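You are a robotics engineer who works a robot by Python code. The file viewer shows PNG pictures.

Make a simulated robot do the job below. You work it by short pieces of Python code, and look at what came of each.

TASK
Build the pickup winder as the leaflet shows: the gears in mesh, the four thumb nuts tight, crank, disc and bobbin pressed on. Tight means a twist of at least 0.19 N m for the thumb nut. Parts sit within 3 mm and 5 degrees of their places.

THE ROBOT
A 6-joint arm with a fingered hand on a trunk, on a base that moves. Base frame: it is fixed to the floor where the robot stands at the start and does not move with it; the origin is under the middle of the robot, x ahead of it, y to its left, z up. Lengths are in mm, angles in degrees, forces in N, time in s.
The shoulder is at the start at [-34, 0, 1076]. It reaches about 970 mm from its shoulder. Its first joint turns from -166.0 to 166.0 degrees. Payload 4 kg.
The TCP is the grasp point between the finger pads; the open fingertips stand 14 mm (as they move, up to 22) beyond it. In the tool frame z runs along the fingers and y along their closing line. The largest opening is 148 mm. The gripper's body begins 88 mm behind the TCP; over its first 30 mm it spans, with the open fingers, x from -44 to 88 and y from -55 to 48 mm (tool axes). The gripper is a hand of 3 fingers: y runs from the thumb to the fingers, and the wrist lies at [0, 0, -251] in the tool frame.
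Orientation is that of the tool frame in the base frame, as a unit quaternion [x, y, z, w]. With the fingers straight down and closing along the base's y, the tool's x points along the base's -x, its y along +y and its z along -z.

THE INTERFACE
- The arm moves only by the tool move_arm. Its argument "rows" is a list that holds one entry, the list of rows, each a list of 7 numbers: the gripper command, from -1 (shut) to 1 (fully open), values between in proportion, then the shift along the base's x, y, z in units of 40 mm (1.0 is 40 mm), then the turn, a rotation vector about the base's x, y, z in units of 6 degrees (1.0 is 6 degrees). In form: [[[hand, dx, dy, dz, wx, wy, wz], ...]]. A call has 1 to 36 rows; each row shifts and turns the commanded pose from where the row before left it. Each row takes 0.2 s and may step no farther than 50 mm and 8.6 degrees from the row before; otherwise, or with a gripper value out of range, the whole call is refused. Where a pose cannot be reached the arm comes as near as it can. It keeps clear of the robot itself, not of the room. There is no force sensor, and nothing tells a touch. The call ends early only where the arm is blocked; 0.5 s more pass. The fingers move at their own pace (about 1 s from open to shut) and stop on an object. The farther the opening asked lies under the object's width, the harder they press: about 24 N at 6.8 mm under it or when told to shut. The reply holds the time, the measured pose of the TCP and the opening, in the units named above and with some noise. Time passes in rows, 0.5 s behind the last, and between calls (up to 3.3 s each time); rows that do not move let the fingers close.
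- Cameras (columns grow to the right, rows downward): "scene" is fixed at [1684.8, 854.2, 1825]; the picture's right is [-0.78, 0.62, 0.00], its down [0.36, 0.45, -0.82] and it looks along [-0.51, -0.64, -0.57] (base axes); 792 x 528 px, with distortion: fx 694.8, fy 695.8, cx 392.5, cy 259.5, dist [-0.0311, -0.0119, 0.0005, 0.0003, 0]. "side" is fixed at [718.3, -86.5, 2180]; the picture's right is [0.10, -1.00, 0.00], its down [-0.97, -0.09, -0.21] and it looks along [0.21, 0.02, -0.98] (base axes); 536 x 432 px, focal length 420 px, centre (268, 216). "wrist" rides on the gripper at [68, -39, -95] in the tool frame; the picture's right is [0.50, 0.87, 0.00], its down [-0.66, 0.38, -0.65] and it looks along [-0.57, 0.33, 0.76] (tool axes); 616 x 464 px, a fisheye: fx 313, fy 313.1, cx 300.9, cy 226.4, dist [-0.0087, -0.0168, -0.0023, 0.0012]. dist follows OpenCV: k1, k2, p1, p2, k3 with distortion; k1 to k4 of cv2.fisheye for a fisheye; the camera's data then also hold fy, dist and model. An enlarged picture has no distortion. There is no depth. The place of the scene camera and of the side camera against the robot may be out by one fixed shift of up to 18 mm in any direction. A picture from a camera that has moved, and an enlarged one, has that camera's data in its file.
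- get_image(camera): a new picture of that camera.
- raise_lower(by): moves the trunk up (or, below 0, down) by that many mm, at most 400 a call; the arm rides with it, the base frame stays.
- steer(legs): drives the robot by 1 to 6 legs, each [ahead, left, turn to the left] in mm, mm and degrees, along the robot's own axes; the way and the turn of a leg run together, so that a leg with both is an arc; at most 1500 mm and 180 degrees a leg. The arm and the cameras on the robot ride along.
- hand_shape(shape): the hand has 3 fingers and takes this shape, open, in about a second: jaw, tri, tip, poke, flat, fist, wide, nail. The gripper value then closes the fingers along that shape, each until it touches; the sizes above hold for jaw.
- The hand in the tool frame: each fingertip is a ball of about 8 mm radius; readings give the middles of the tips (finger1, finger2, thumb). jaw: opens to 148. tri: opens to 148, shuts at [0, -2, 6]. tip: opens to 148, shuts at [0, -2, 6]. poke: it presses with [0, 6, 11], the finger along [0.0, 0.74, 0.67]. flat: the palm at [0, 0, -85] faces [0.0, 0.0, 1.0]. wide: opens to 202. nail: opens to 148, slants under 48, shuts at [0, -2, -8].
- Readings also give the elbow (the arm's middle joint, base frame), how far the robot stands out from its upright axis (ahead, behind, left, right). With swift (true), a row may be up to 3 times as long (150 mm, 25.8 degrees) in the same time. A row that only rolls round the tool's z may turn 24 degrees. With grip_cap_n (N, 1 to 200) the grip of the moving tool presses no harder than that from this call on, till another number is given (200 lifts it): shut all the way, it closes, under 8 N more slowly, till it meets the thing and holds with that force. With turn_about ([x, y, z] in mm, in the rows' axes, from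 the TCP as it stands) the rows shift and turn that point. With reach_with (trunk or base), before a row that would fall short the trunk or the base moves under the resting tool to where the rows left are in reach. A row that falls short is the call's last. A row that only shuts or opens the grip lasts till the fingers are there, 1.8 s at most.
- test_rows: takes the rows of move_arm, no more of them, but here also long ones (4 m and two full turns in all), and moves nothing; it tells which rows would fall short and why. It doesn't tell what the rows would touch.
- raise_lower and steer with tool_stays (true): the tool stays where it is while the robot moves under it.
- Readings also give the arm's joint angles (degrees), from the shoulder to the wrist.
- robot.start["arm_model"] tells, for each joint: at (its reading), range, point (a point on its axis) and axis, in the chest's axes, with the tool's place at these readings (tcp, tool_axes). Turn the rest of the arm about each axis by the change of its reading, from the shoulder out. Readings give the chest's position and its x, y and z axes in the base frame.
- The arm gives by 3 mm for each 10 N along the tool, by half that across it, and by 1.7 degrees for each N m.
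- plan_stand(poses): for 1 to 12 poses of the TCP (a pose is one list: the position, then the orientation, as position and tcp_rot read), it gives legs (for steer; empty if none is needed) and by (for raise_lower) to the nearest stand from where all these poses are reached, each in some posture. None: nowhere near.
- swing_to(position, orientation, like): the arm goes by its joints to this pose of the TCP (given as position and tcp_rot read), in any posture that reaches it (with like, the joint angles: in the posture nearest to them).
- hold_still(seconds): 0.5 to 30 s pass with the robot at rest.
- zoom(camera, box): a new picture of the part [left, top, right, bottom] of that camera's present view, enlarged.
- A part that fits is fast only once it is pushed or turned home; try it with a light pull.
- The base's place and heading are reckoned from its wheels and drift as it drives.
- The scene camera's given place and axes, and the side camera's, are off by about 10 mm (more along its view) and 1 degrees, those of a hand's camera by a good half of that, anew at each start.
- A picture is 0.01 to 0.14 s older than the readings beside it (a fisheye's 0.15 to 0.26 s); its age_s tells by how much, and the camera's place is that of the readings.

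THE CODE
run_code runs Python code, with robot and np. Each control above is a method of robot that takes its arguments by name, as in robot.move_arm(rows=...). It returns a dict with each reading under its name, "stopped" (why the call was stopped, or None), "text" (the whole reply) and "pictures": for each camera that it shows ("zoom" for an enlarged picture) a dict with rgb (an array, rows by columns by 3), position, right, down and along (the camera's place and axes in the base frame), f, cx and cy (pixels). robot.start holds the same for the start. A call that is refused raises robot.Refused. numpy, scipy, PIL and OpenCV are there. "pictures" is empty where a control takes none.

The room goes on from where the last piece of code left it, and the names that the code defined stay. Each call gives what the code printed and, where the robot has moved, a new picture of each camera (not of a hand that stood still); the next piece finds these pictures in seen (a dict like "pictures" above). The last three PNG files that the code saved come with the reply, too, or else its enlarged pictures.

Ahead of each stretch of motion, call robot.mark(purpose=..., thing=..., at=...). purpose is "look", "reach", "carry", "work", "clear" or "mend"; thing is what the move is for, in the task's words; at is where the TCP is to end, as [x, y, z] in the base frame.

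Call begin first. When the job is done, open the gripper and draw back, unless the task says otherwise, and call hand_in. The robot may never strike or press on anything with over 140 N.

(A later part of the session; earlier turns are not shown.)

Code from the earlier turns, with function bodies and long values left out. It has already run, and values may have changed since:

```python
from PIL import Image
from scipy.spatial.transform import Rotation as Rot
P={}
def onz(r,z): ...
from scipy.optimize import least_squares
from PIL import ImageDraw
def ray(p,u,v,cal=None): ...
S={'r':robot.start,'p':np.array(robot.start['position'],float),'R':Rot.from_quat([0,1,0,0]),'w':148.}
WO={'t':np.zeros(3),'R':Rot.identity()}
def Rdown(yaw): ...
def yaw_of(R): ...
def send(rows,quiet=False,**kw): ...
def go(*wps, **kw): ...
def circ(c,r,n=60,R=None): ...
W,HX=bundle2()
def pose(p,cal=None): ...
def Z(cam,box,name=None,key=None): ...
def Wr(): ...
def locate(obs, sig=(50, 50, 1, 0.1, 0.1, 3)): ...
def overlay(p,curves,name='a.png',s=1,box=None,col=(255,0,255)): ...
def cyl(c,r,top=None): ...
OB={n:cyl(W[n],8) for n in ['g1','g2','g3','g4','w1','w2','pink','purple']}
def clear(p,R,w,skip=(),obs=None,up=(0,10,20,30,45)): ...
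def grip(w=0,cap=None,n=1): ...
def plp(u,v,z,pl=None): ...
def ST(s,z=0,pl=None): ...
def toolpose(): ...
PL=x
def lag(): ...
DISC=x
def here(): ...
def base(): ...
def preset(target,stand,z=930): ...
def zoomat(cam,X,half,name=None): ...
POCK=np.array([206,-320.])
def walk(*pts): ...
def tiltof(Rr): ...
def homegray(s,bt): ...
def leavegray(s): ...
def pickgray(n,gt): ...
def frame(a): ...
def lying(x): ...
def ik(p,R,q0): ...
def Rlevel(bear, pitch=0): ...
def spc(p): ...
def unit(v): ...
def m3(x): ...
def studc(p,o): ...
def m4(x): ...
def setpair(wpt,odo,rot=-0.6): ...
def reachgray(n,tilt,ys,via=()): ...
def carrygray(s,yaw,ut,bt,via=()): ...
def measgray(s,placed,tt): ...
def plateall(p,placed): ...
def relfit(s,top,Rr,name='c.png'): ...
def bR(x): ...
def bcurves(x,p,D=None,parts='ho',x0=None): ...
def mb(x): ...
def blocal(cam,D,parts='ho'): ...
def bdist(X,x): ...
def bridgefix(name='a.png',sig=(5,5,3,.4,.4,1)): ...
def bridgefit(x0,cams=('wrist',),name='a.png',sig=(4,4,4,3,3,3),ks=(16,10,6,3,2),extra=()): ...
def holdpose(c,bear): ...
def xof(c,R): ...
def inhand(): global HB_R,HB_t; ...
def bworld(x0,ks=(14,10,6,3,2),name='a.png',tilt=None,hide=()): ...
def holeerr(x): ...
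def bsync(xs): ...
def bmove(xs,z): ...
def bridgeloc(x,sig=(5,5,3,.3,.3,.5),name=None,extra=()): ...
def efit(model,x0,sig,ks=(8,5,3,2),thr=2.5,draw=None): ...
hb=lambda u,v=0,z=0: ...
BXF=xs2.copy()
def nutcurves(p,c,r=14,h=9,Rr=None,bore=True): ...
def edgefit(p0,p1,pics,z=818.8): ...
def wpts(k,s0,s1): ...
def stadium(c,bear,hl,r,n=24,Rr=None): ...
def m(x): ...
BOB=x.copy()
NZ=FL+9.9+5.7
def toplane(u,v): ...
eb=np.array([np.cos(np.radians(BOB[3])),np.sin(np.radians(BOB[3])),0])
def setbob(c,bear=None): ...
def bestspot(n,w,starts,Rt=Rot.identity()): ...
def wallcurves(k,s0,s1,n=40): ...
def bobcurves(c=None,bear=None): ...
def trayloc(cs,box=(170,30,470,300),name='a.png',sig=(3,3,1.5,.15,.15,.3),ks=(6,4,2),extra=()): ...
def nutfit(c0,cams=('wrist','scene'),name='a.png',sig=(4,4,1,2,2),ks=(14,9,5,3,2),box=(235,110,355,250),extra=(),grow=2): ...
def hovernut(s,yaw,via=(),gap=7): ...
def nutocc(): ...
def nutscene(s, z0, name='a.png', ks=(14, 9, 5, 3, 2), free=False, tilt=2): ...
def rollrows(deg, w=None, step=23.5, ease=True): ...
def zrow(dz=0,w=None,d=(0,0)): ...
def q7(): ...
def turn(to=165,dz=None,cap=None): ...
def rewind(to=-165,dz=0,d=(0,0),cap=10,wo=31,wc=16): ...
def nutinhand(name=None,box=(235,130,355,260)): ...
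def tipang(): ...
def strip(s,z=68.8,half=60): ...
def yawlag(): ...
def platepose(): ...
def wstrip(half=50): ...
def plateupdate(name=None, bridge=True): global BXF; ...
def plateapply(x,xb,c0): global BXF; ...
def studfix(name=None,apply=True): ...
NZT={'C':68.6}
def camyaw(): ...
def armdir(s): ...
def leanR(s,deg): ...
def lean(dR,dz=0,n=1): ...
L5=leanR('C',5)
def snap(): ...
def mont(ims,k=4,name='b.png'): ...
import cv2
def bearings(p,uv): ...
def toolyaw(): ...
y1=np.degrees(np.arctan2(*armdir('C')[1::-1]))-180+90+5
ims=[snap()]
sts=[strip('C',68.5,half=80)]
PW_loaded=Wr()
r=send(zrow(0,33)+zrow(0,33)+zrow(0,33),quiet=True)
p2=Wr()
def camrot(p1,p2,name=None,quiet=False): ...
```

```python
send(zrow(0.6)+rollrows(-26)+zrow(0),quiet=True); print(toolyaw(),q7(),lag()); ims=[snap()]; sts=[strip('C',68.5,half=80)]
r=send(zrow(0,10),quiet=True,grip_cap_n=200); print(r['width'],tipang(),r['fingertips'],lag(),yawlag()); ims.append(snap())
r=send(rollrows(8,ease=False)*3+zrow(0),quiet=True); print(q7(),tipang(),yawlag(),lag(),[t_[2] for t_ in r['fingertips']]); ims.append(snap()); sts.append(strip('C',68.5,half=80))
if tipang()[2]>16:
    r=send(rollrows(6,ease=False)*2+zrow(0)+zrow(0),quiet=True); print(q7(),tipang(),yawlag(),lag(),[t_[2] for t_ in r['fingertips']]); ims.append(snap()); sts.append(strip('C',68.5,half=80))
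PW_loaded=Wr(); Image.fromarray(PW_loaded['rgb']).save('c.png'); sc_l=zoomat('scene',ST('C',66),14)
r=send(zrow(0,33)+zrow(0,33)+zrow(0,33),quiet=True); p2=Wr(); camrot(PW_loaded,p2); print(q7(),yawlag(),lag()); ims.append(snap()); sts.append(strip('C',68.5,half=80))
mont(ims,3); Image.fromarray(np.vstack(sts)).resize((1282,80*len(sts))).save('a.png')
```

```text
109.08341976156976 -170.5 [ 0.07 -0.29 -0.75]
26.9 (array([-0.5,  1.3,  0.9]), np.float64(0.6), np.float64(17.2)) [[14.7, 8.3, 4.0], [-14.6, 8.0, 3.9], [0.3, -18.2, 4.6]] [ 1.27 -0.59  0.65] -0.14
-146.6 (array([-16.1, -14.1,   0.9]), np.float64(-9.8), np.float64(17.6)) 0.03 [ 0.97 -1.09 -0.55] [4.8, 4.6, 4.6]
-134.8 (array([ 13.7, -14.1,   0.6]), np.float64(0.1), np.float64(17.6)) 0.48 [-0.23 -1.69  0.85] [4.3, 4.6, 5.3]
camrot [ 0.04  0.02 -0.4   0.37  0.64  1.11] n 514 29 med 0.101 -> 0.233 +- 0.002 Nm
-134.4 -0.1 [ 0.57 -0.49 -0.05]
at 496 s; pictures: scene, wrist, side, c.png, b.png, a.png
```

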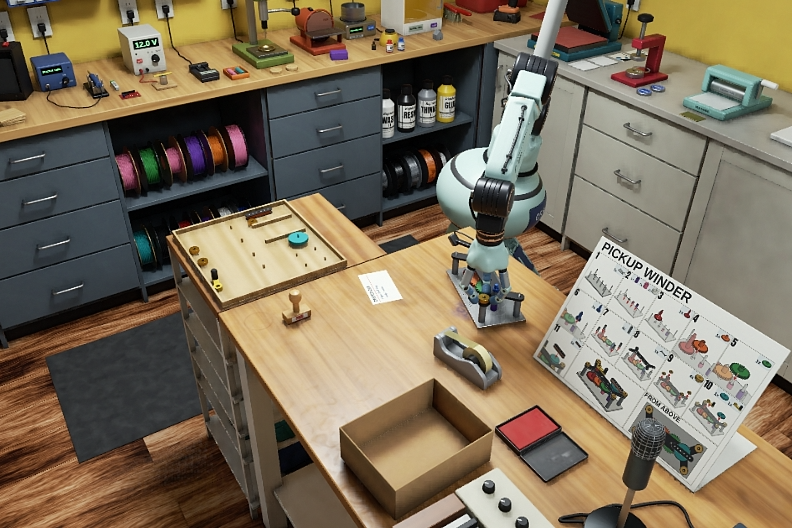

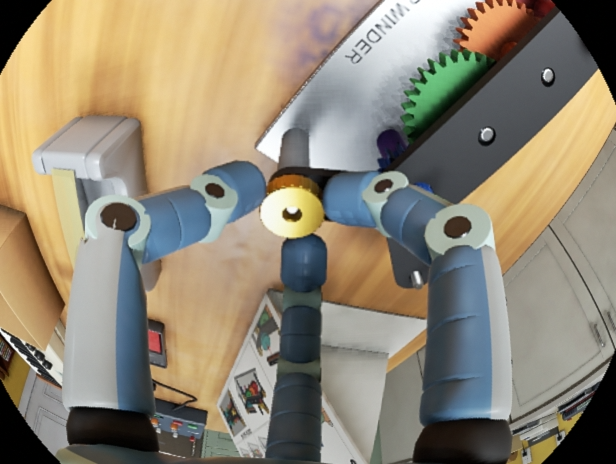

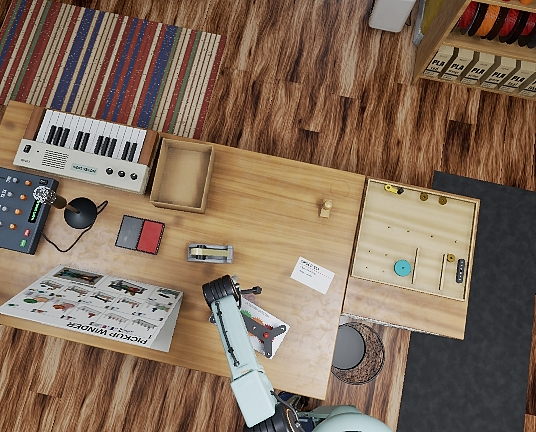

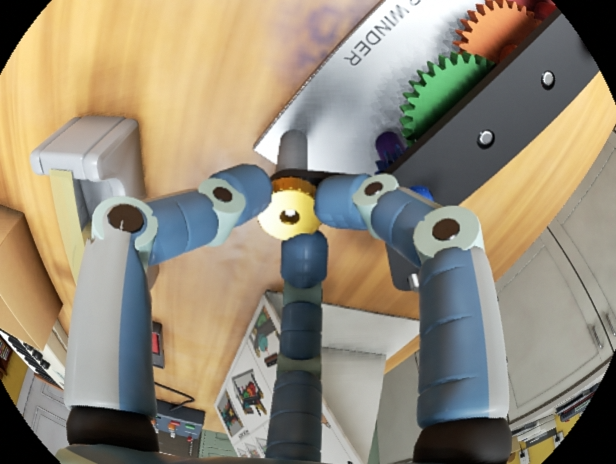

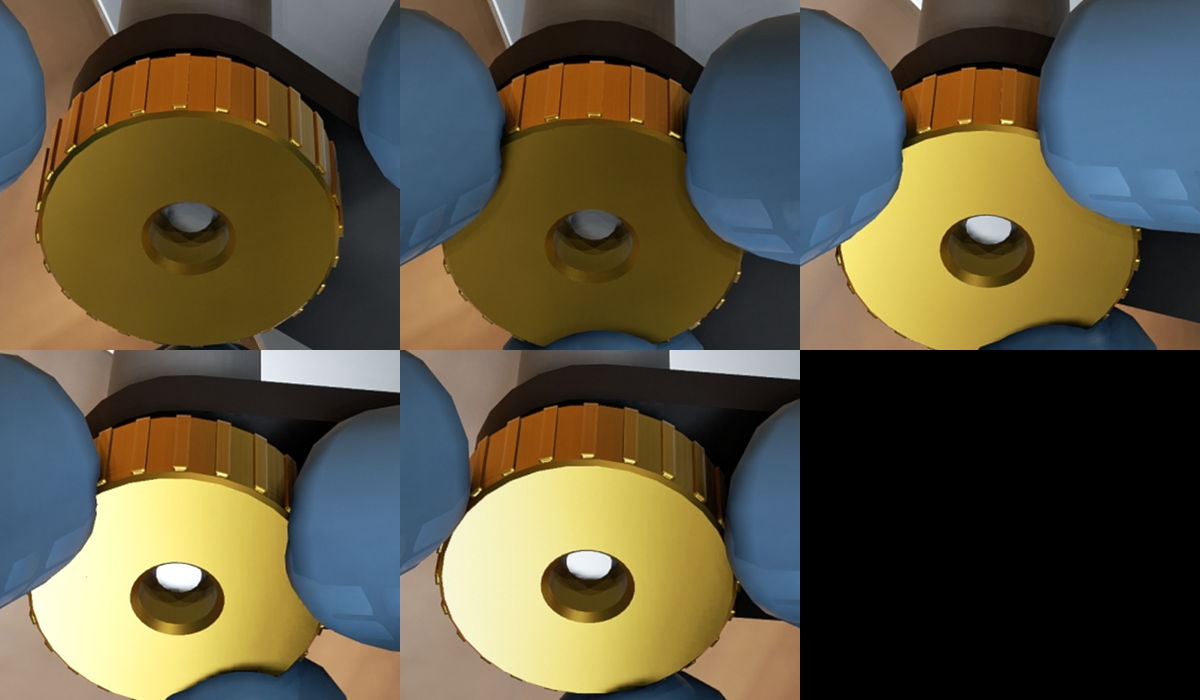

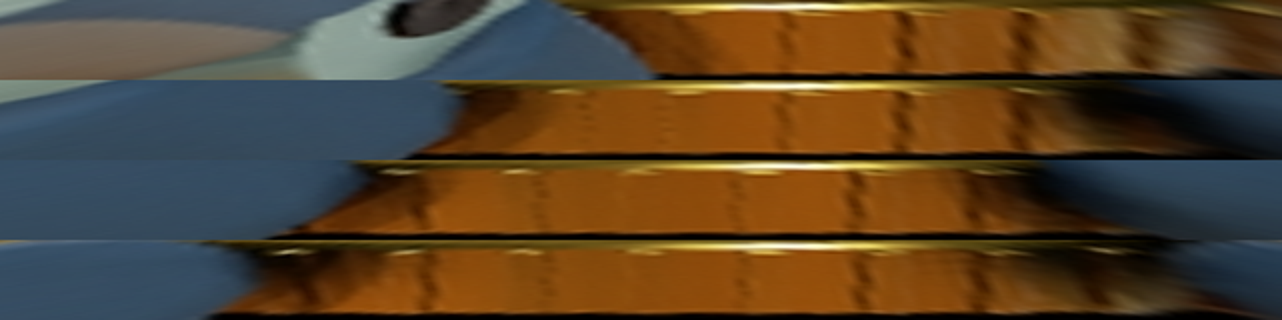

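```python
def ridgephase(st):
    g=st[12:34].astype(float).mean((0,2)); from scipy.ndimage import median_filter
    warm=(st[12:34,:,0].astype(float).mean(0)>st[12:34,:,2].astype(float).mean(0)*2+15); d=np.clip(median_filter(g,21)-g,0,None)*warm; a=np.linspace(-1,1,len(g))*(len(g)-1)/8
    zc=(d*np.exp(2j*np.pi*a/14.8)*(np.abs(a)<55)).sum(); return round(np.angle(zc)/2/np.pi*14.8%14.8,1),round(abs(zc))
print([ridgephase(s_) for s_ in sts])
def stroke(s,back,deg=33,z=68.5):
    if back: send(rollrows(-back)+zrow(0),quiet=True)
    a0=ridgephase(strip(s,z,half=80)); print(toolyaw(),q7(),tipang())
    r=send(zrow(0,10),quiet=True,grip_cap_n=200); ims=[snap()]
    r=send(rollrows(deg/4,ease=False)*4+zrow(0)+zrow(0),quiet=True); print(q7(),tipang(),lag(),[t_[2] for t_ in r['fingertips']]); ims.append(snap()); pl_=Wr()
    r=send(zrow(0,33)+zrow(0,33)+zrow(0,33),quiet=True); T=camrot(pl_,Wr()); a1=ridgephase(strip(s,z,half=80)); ims.append(snap()); mont(ims,3); print('knurl',a0,a1,'turned %.1f (mod 15)'%((a0[0]-a1[0])%14.8)); return T
stroke('C',35)
```

```text
[(np.float64(3.5), 283), (np.float64(3.5), 248), (np.float64(13.0), 175), (np.float64(14.6), 228)]
108.25759689030643 -169.7 (array([ 9. , -8.8, -1. ]), np.float64(-0.3), np.float64(21.4))
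-136.3 (array([-11.1, -23.3,  -1.2]), np.float64(-11.9), np.float64(17.5)) [ 1.07 -1.99 -0.45] [3.3, 2.7, 3.4]
camrot [-0.04 -0.01 -0.79 -0.88  1.15  1.34] n 531 36 med 0.100 -> 0.466 +- 0.002 Nm
knurl (np.float64(12.8), 197) (np.float64(14.4), 266) turned 13.2 (mod 15)
at 502 s; pictures: scene, wrist, side, b.png
```

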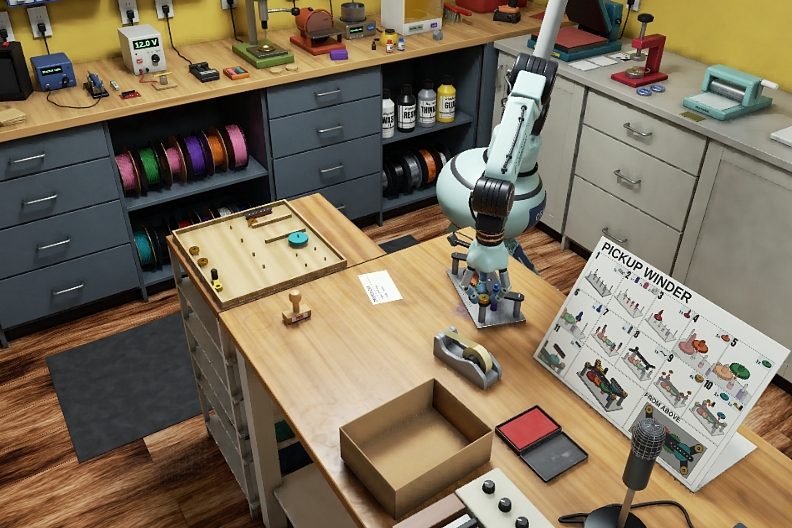

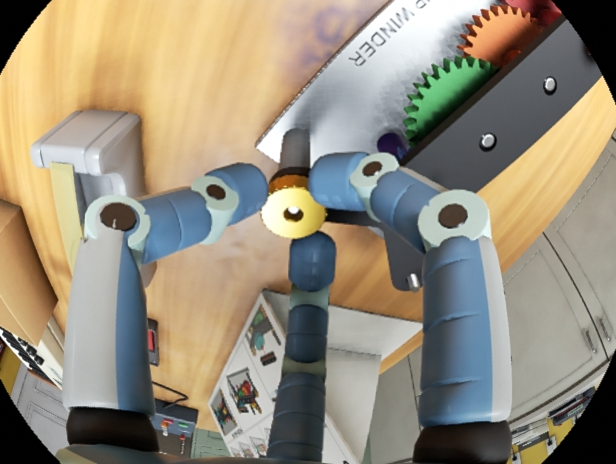

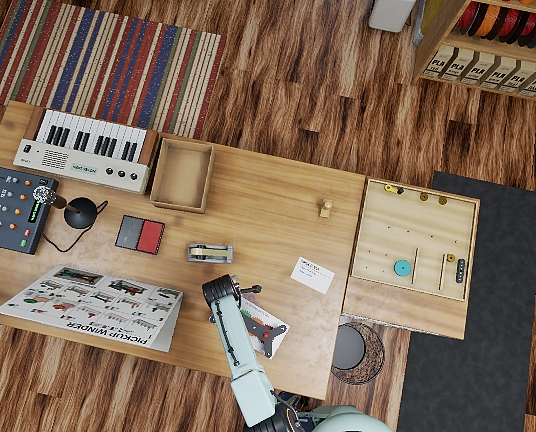

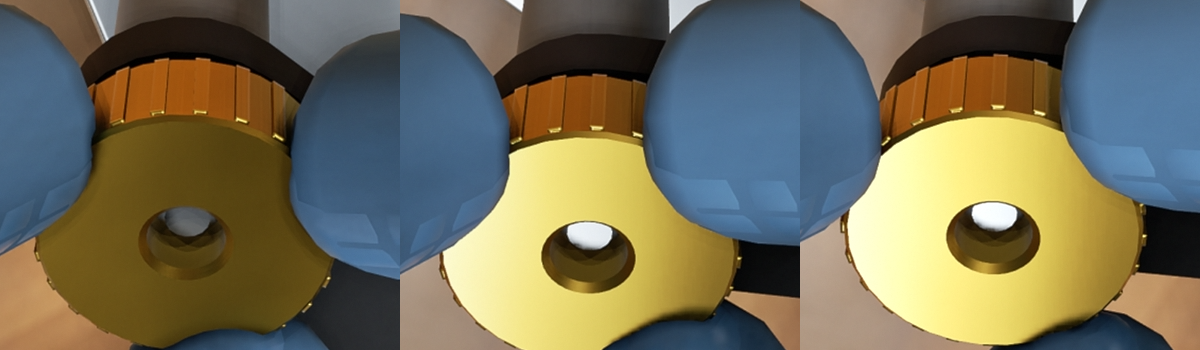

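```python
robot.mark(purpose='clear',thing='thumb nut',at=[730.,0.,940.])
send(zrow(2,44)+zrow(16,56)+zrow(30,66),quiet=True); print(tipang())
NZT['C']=nutscene('C',68.5,name=None); u=plateupdate(); xb=u[1]; plateapply(xb,xb,u[2]); studfix(); print(PL[:3])
robot.mark(purpose='reach',thing='thumb nut',at=[float(W['n3'][0]),float(W['n3'][1]),834.])
go(dict(p=[770,-80,950],yaw=45,w=60),dict(p=[790,-165,950],yaw=24,w=0),quiet=True,grip_cap_n=8); print(tipang(),S['r']['fingertips'])
walk((110,-560),(275,-835)); print(here())
r=go(dict(p=W['n3']+[-6,0,58],yaw=24),dict(p=W['n3']+[0,0,40],v=9),dict(n=2))
pa=Z('wrist',[170,30,470,300],'a.png')
```

```text
(array([ 1.8, -0.7, -0.1]), np.float64(0.3), np.float64(40.5))
nut C top 68.17 [ 0.08 -0.12] [ 0.  -0.1] inl 114/160 med 0.49
plate [ 0.24  1.05 -0.02] inl 168/257 med 0.29 bridge [0.21 0.04 0.02] inl 421/486 med 0.25
studs [-0.16 -0.06 -0.06] inl 154/194 med 0.44
[660.78 -51.16  64.94]
(array([ 0.2,  0.5, -6.6]), np.float64(-1.9), np.float64(9.1)) [[9.1, 5.3, 5.4], [-6.9, 3.9, 5.8], [-1.0, -8.7, 6.4]]
t 509.9 pos [849.9, -669.7, 949.2] cmd [ 849.9 -669.7  949.2] rot err [0. 0. 0.] yaw 24.96 w 0.0 stopped None
  tips [[6.0, 2.5, 6.2], [-4.9, 3.7, 7.7], [0.0, -7.5, 6.5]] q [96.3, 42.1, 0.0, 77.6, 11.4, 62.4, -103.8] base [274.5, -829.9, 112.9]
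  chest [299.4, -889.8, 1080.4] out [260.0, 301.0, 358.0, 645.0]
base (array([ 272.24, -838.42]), np.float64(112.19365634412814))
[ 849.57 -685.32  949.61]
t 511.6 pos [935.9, -671.9, 858.8] cmd [ 935.39 -670.39  858.49] rot err [0.33 0.66 0.25] yaw 24.96 w 0.0 stopped None
  tips [[6.0, 2.5, 6.2], [-4.9, 3.7, 7.7], [0.0, -7.5, 6.5]] q [97.2, 63.3, 0.0, 52.4, 11.0, 66.5, -103.7] base [274.9, -830.4, 112.9]
at 512 s; pictures: scene, wrist, side, a.png
```

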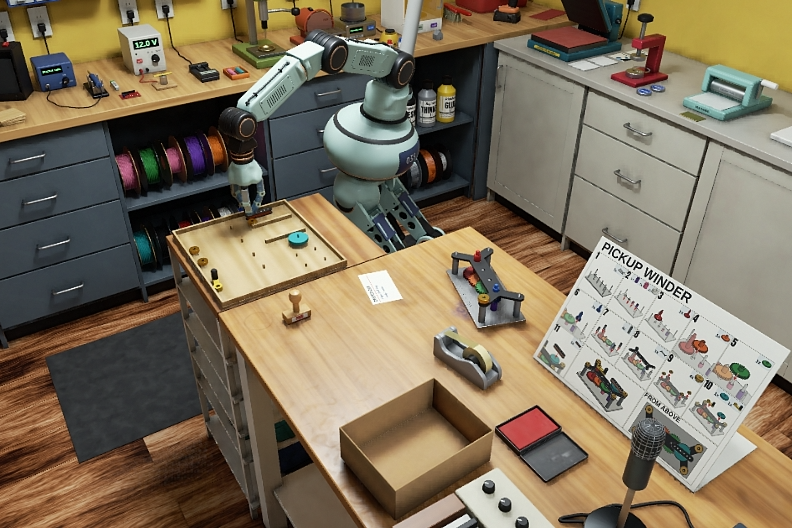

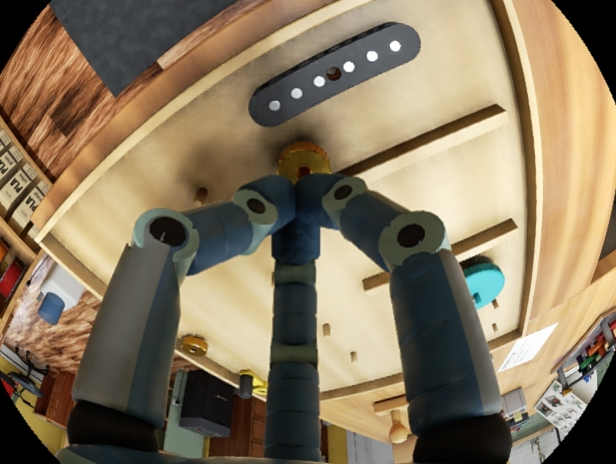

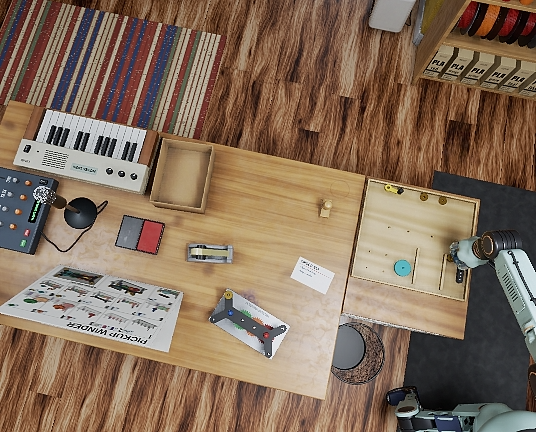

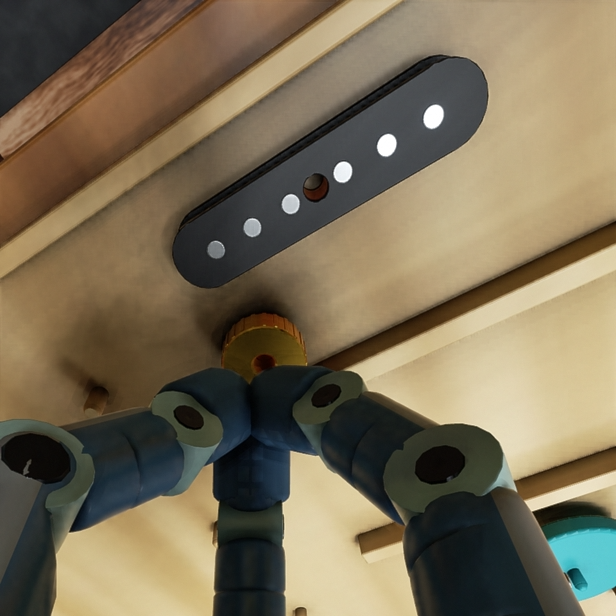

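```python
e=eb; locate([(pa,W['n3'],(264,363)),(pa,W['bob']+e*2.5*BOB[7],(215,249)),(pa,W['bob']-e*2.5*BOB[7],(433,116)),(pa,W['bob'],(316,187))],sig=(12,12,1.5,.1,.1,.6))
csb=bobcurves()+wallcurves('wR',-60,160)+wallcurves('d2',-55,55)+[circ(DISC[:3],DISC[3],60)]
trayloc(csb+[circ(W['n3'],13)],box=(200,10,450,260)); t,R=toolpose(); print(t-W['n3'],np.degrees((R*Rdown(24).inv()).as_rotvec()),lag())
P['wr_bob']=Z('wrist',(235,5,435,140),'b.png'); P['wr_bob']['WO']=dict(R=WO['R'],t=WO['t'].copy())
NZT['C']=nutscene('C',68.5,name='c.png')
```

```text
corr [ 0.64 -1.62 -1.23  0.   -0.   -0.14] res [[-0.4, 0.1], [0.9, -0.4], [-0.2, -0.2], [-0.1, 0.4]]
reloc [ 0.01  0.12 -0.64  0.37  0.22  0.25] inl 317/551 med 0.72 | WO rot [ 0.37  0.22 -0.6 ] tcp world [ 936.18 -690.09  857.35] odom [935.9, -671.9, 858.8]
[ 1.14 -3.02 38.45] [0.33 0.65 0.36] [ 0.51 -1.51  0.31]
nut C top 68.20 [ 0.02 -0.04] [-0.1 -0.4] inl 103/160 med 0.52
at 512 s; pictures: a.png, b.png, c.png
```

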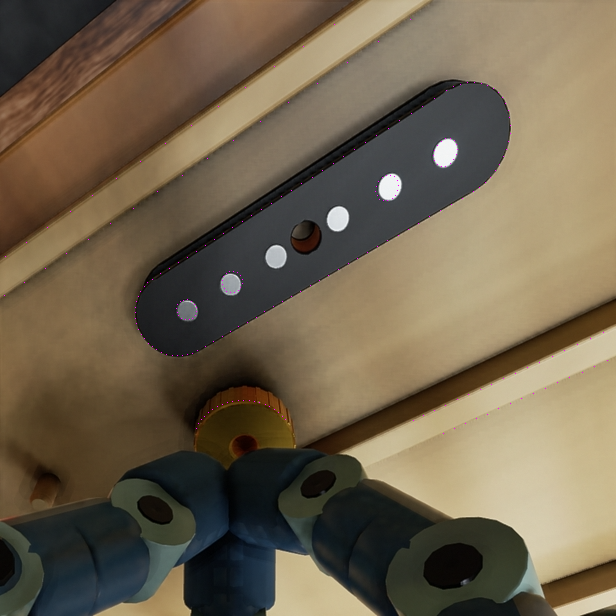

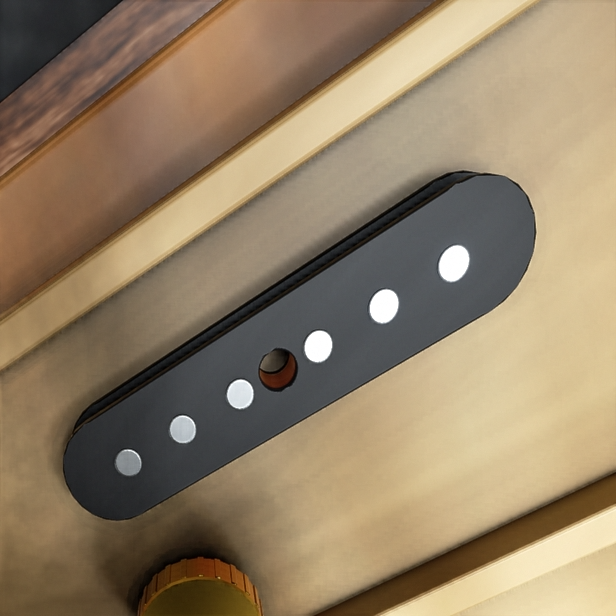

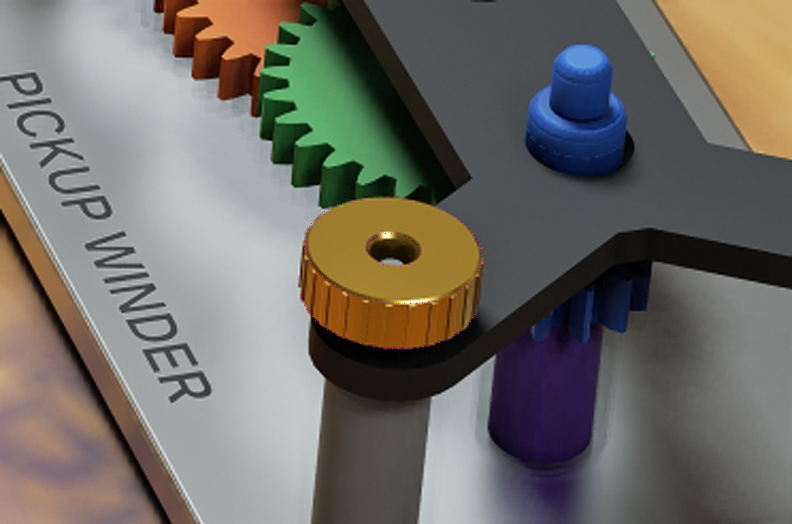

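```python
BIAS=np.array([-1,-2,0.])
def centre(): t,R=toolpose(); return t+R.apply(BIAS)
def slide(n,D,lead=(0,0),yaw=24,over=1.3):
    D=np.array([*D,0.]); robot.mark(purpose='work',thing='thumb nut',at=[float(v) for v in W[n]+D+[0,0,15]])
    t,R=toolpose(); Rc=Rdown(yaw)*R.inv()*WO['R']*S['R']; d=W[n]+[*lead,15.4]-centre(); l0=lag()[2]
    go(dict(d=d+[0,0,5],R=Rc,n=2),dict(d=[0,0,-7.2],n=3),dict(n=1),quiet=True); print('press',centre()-W[n],l0,lag())
    if lag()[2]-l0<0.9: go(dict(d=[0,0,-1.5],n=1),dict(n=1),quiet=True); print('press',centre()-W[n],lag())
    L=np.linalg.norm(D)*over; go(dict(d=D*over,n=int(np.ceil(L/4.5))),dict(n=1),quiet=True); print('slid',centre()-W[n],lag())
    robot.mark(purpose='reach',thing='thumb nut',at=[float(v) for v in W[n]+D+[0,0,3]])
    go(dict(d=[0,0,6],n=1),dict(d=-D*(over-1.08)+[0,0,3],w=36,n=2),dict(n=3),quiet=True); print(S['r']['fingertips'])
    return W[n]+D
g=slide('n3',(16,-6),lead=(-1.5,-0.5))
pa=Z('wrist',(235,110,355,250),'a.png'); zoomat('scene',g,16,'b.png')
```

```text
press [-1.5  -1.1  14.54] 0.31498661183832155 [ 0.53 -2.09  1.64]
slid [19.73 -7.82 13.94] [ 0.94 -1.01  1.04]
[[22.0, 13.1, 6.2], [-23.0, 12.0, 5.9], [0.2, -25.7, 6.0]]
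at 516 s; pictures: scene, wrist, side, a.png, b.png
```

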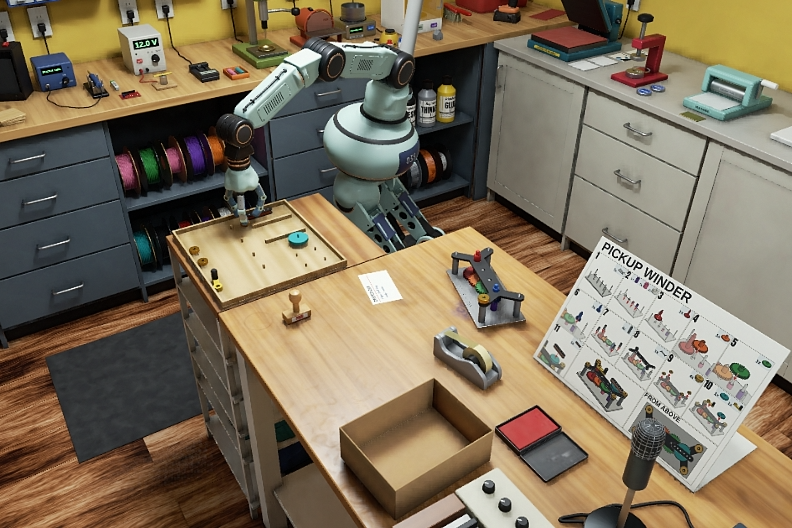

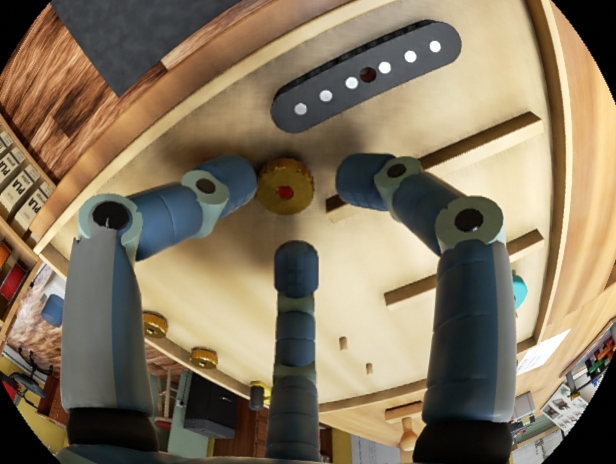

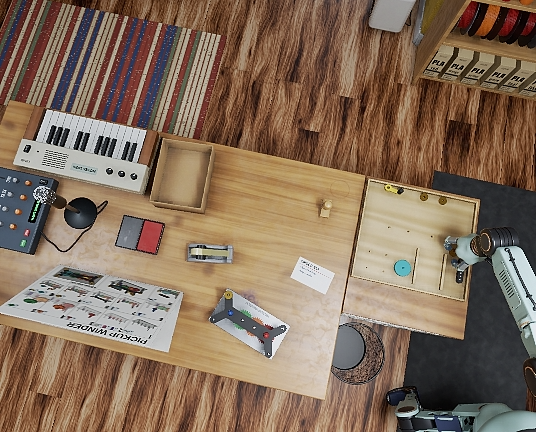

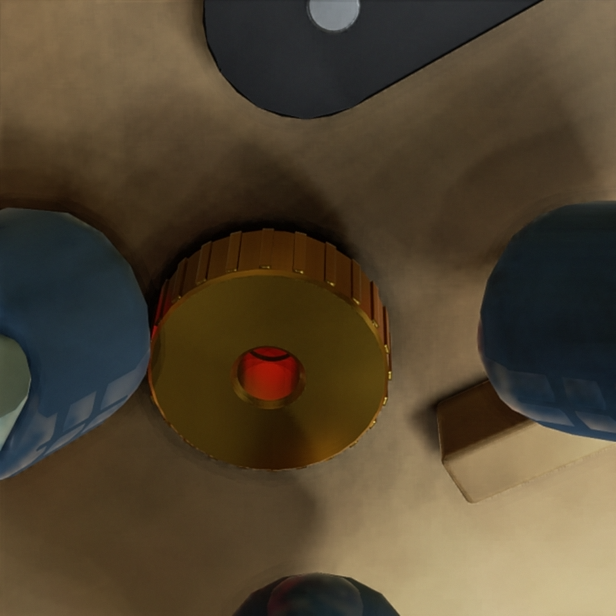

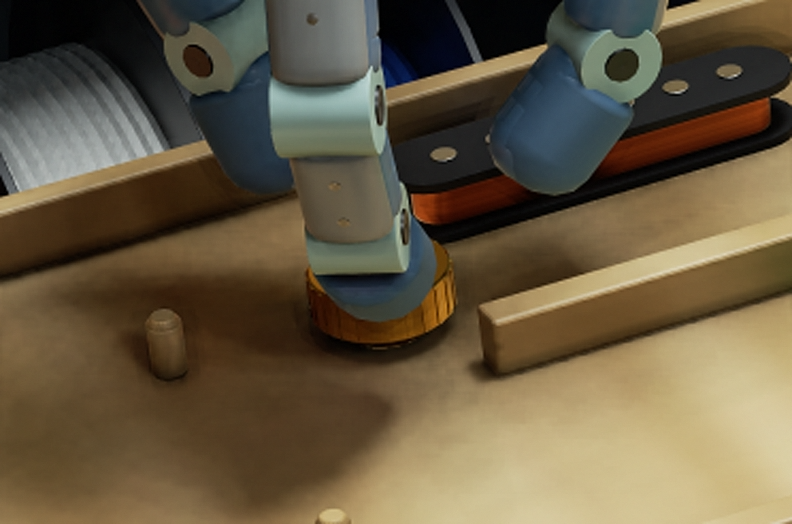

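```python
OB['pegR']=cyl(np.array([992,-705,816.]),3); OB['pegO']=cyl(np.array([1081,-723,816.]),3); OB['pegB']=cyl(np.array([1139.5,-552.4,816.]),3)
def picknut(n,uv,cs,yaw=24,pa=None):
    trayloc(cs,box=(200,10,450,260),sig=(1.5,1.5,1.5,.1,.1,.2),name=None)
    X=onz(ray(pa,*uv),819.1); xn=nutfit(X,sig=(2,2,.7,.3,.3),name='c.png'); W[n]=np.array([*xn[:2],819.1]); c=centre(); print(c-W[n],clear(np.array([*xn[:2],NZ]),Rdown(yaw),36,skip=[n],up=(0,4)))
    return xn
def takenut(n):
    d=W[n]+[0,0,3.0]-centre(); l0=lag()[2]
    go(dict(d=[d[0],d[1],-4],n=1),dict(d=[0,0,d[2]+4+1.5],n=3),dict(d=[0,0,-1.5],n=1),dict(n=1),quiet=True); print(centre()-W[n],l0,lag())
    r=grip(16,10); OB.pop(n)
    r=go(dict(d=[0,0,5],n=1),dict(d=[0,0,16],n=2),dict(n=2)); mont([snap()],1)
    return r
xn=picknut('n3',(270,377),csb,pa=pa)
if clear(np.array([*xn[:2],NZ]),Rdown(24),36,skip=['n3'],up=(0,4))[0]>1.5: r=takenut('n3')
```

```text
reloc [-1.73 -0.74  0.4   0.06  0.07  0.14] inl 272/460 med 0.56 | WO rot [ 0.06  0.07 -0.46] tcp world [ 947.02 -693.86  840.24] odom [948.5, -674.8, 841.3]
nut [ 953.83 -694.68  819.1     0.14    0.07] inl 85/146 med 0.60 tool [-6.  -3.6 21.1]
[-5.08 -0.6  21.13] (np.float64(10.0), 'd2')
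[0.32 0.36 3.43] -0.9647840078176841 [ 0.5  -1.64 -0.53]
t 518.4 pos [953.8, -673.7, 824.0] cmd [ 953.4  -672.16  824.13] rot err [0.37 1.02 0.25] yaw 24.60 w 24.3 stopped None
  tips [[16.2, 9.0, 6.3], [-15.8, 9.4, 6.6], [0.1, -21.3, 6.1]] q [97.1, 69.5, 0.0, 45.5, 10.5, 66.8, -102.8] base [274.9, -830.4, 112.9]
t 519.6 pos [954.7, -672.9, 844.3] cmd [ 953.4  -672.16  845.13] rot err [0.5  0.93 0.25] yaw 24.60 w 24.6 stopped None
  tips [[14.0, 7.6, 4.5], [-15.5, 9.3, 5.7], [-0.1, -19.3, 5.3]] q [97.3, 67.7, 0.0, 45.7, 10.4, 68.4, -102.7] base [274.9, -830.4, 112.9]
at 520 s; pictures: scene, wrist, side, c.png, b.png
```

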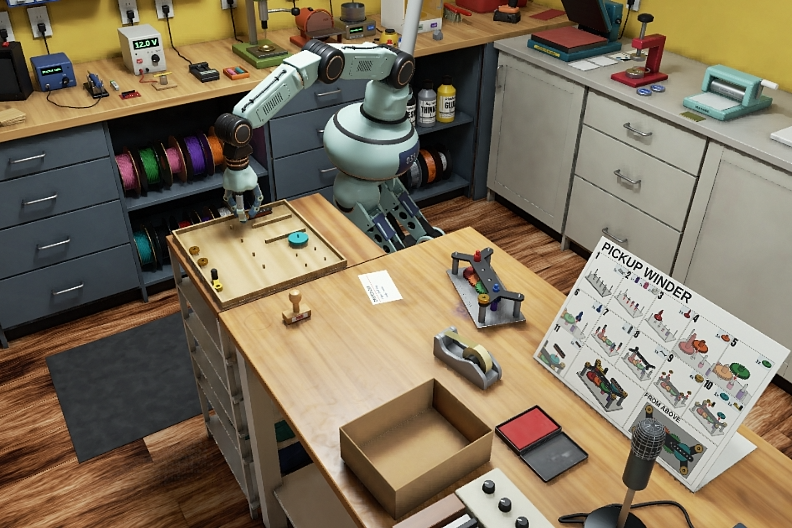

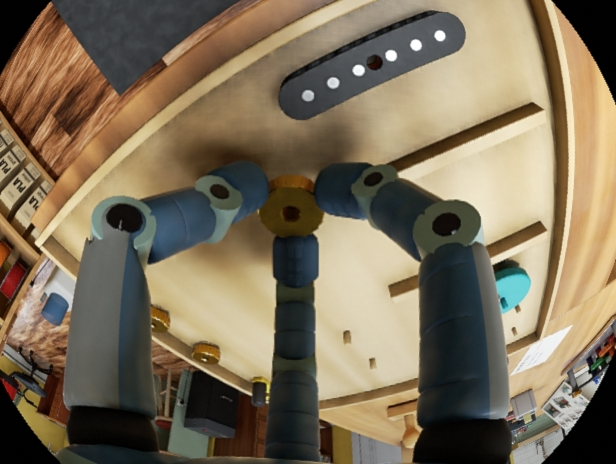

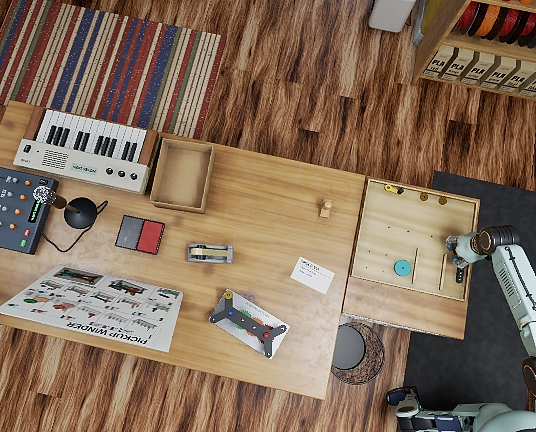

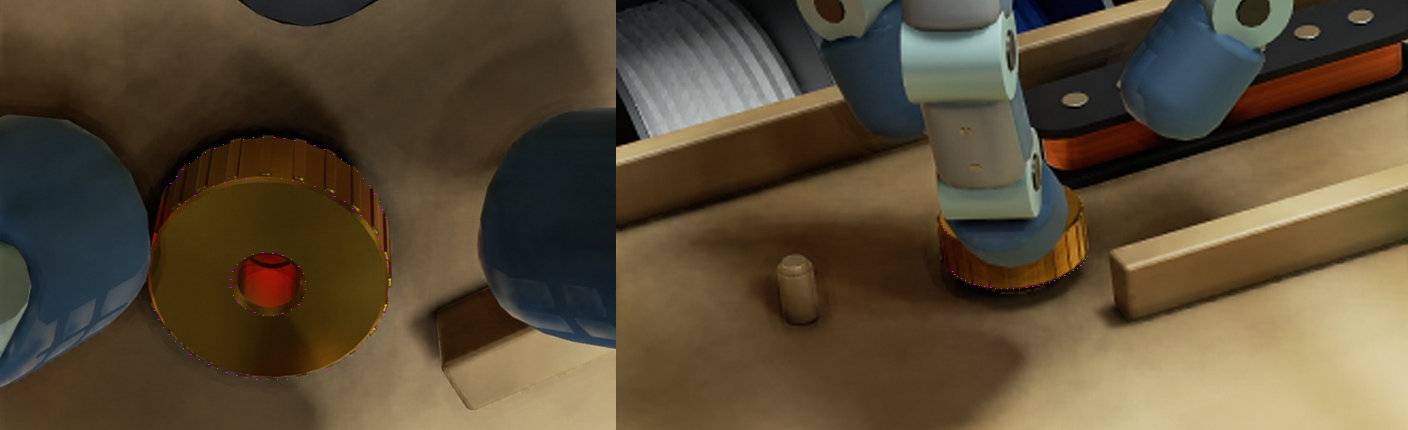

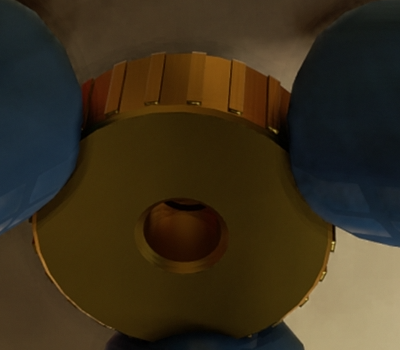

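```python
import inspect
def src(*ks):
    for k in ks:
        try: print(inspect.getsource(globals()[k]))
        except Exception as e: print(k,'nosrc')
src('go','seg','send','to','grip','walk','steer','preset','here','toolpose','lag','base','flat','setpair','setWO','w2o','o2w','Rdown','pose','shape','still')
```

```text
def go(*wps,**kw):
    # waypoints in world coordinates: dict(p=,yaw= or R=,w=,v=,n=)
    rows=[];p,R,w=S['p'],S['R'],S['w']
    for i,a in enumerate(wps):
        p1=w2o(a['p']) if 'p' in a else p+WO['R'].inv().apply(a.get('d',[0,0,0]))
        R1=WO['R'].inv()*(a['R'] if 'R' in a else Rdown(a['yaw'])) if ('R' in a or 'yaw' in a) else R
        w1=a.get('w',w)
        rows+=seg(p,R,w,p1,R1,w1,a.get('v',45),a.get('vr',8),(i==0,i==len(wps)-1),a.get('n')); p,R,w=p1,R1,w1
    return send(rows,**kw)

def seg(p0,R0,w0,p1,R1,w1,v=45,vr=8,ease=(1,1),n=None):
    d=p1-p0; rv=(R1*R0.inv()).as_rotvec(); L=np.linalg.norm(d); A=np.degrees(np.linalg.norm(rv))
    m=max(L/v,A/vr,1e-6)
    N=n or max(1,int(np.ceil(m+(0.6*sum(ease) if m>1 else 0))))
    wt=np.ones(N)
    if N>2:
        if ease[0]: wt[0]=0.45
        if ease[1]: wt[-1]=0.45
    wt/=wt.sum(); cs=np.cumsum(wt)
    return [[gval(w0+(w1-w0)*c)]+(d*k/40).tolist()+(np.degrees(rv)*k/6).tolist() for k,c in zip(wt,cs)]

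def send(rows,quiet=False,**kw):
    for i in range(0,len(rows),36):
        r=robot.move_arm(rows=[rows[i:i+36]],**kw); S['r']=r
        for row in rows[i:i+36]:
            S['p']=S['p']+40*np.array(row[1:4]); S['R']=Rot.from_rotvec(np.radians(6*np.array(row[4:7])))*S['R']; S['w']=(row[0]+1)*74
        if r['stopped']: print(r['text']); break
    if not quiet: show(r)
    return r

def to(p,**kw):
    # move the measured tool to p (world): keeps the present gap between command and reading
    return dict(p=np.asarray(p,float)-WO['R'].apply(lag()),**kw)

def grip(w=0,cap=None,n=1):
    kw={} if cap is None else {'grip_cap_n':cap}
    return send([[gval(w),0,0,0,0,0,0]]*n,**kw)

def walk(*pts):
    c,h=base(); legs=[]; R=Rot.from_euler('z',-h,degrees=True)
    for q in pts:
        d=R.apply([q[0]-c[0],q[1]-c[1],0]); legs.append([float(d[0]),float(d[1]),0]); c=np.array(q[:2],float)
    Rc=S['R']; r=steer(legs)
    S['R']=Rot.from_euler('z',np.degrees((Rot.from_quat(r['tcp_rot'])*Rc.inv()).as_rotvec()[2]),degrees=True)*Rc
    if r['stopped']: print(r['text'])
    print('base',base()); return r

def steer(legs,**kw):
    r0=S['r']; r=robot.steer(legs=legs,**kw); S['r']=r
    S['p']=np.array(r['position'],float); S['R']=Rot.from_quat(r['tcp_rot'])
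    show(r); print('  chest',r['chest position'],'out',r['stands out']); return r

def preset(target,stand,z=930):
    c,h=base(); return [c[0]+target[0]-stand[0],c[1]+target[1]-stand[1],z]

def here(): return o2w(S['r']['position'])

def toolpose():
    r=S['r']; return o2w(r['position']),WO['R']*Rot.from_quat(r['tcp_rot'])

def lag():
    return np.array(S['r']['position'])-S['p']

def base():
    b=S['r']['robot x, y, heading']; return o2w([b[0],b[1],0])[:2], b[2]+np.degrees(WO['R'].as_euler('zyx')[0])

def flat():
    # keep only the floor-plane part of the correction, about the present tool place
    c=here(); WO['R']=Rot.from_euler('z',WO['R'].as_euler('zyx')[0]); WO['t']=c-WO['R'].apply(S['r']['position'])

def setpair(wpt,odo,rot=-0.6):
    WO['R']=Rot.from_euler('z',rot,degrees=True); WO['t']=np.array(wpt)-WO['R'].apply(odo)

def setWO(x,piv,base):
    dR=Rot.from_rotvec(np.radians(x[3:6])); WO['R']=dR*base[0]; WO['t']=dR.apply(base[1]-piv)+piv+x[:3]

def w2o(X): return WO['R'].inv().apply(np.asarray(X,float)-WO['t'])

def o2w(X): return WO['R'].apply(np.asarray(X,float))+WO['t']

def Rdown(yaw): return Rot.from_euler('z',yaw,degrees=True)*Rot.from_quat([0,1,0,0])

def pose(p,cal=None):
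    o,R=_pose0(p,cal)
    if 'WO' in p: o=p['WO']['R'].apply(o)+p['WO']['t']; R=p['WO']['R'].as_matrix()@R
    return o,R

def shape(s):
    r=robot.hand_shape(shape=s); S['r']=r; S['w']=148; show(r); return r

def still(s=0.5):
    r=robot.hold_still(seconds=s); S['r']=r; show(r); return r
at 520 s; pictures: none, as the robot has not moved
```

```python
ps=robot.get_image(camera='scene')['pictures']['scene']; pd=robot.get_image(camera='side')['pictures']['side']
Image.fromarray(ps['rgb']).resize((1584,1056),Image.BICUBIC).save('a.png'); Image.fromarray(pd['rgb']).resize((1072,864),Image.BICUBIC).save('b.png')
zoomat('scene',plp(0,0,40),70,'c.png')
print(base(),here(),S['r']['joint angles'])
```

```text
(array([ 272.18, -844.01]), np.float64(112.43647256215874)) [ 953.23 -692.01  843.24] [97.3, 67.7, 0.0, 45.7, 10.4, 68.4, -102.7]
at 520 s; pictures: a.png, b.png, c.png
```

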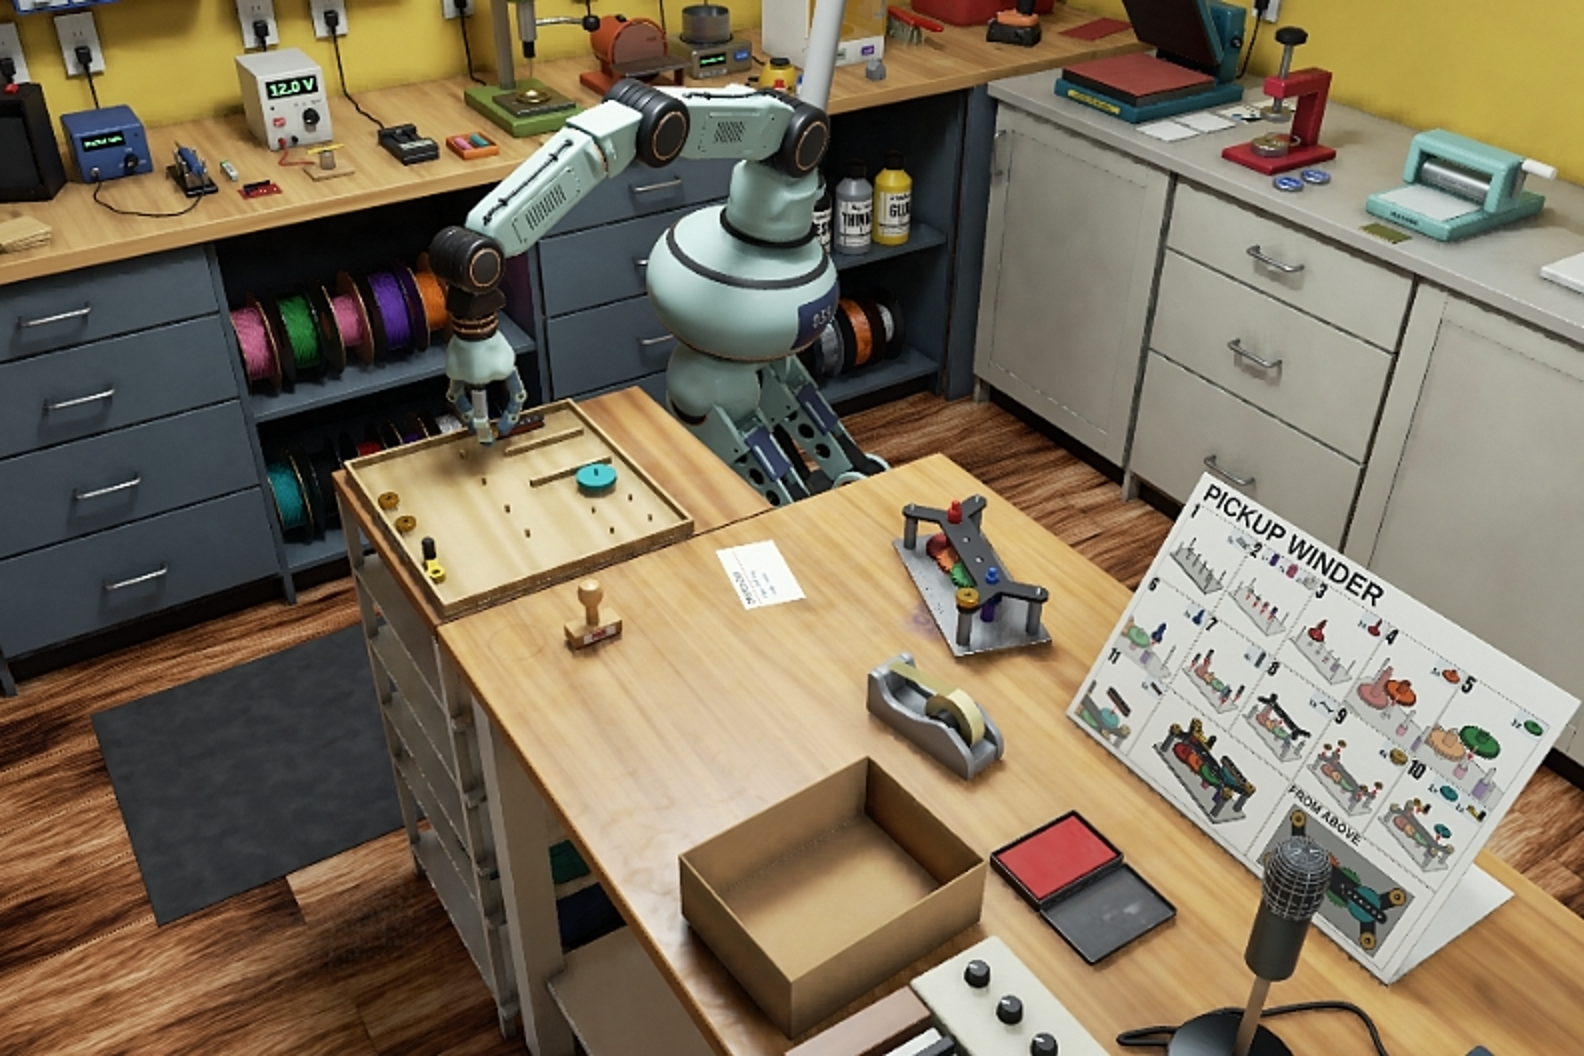

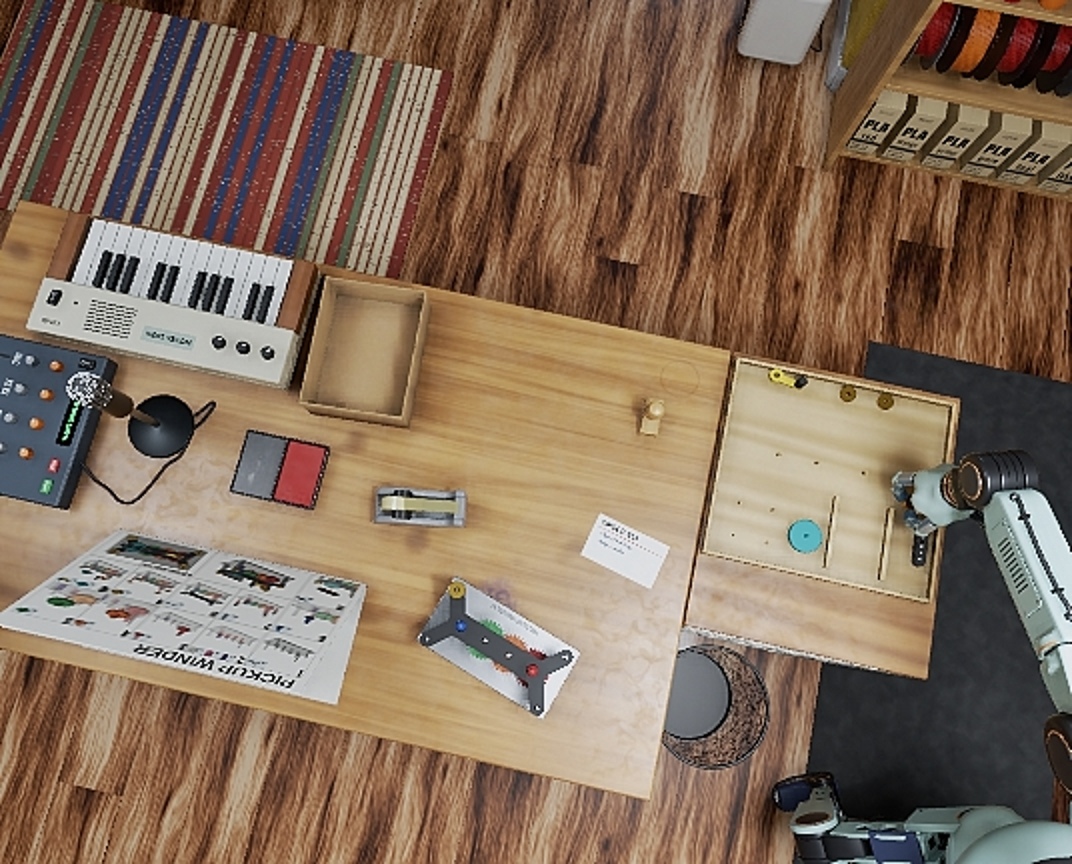

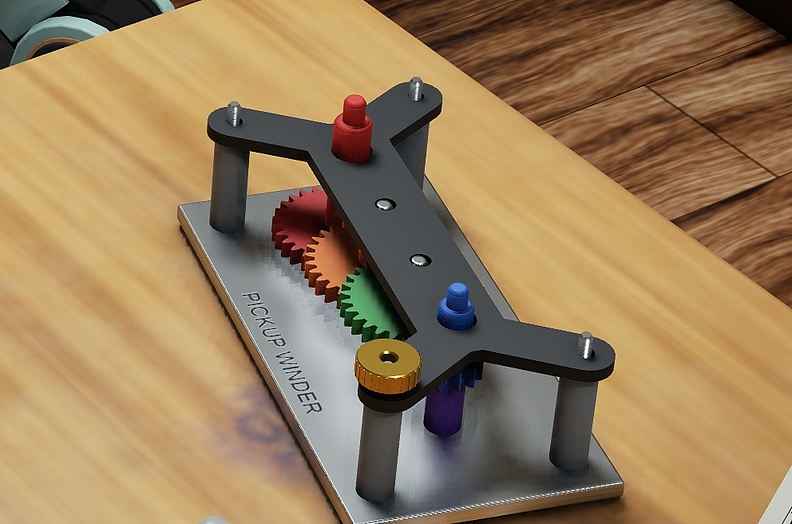

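```python
tB=ST('B',85)
robot.mark(purpose='carry',thing='thumb nut',at=[float(v) for v in tB])
pp=preset(tB+[-8,-8,0],POCK,945); h0=here(); print(pp)
r=go(dict(p=[h0[0]-25,h0[1]+5,900],yaw=32),dict(p=pp,yaw=100),quiet=True); print(r['width'],r['joint angles'])
r=walk((105,-560),POCK)
print(here(),toolyaw())
pr=Wr(); overlay(pr,bcurves(BXF,pr,parts='o')+[circ(ST(s,PL[10]),2,12) for s in 'ABD'],'a.png',2)
```

```text
[np.float64(638.7087859892823), np.float64(-653.5966322259544), 945]
25.3 [83.0, 17.0, 0.0, 118.0, 13.2, 45.3, -170.0]
t 526.7 pos [575.2, -123.2, 944.7] cmd [ 575.2 -123.2  944.7] rot err [0. 0. 0.] yaw 100.46 w 24.7 stopped None
  tips [[13.8, 10.2, 5.7], [-15.5, 10.7, 5.0], [-0.7, -19.1, 5.0]] q [83.0, 17.2, 0.0, 117.8, 13.2, 45.4, -170.0] base [204.8, -316.8, 112.7]
  chest [232.8, -375.0, 1080.7] out [260.0, 301.0, 358.0, 477.0]
base (array([ 206.24, -329.86]), np.float64(112.23647256215874))
[ 578.19 -139.26  943.64] 100.00125172227924
at 527 s; pictures: scene, wrist, side, a.png
```

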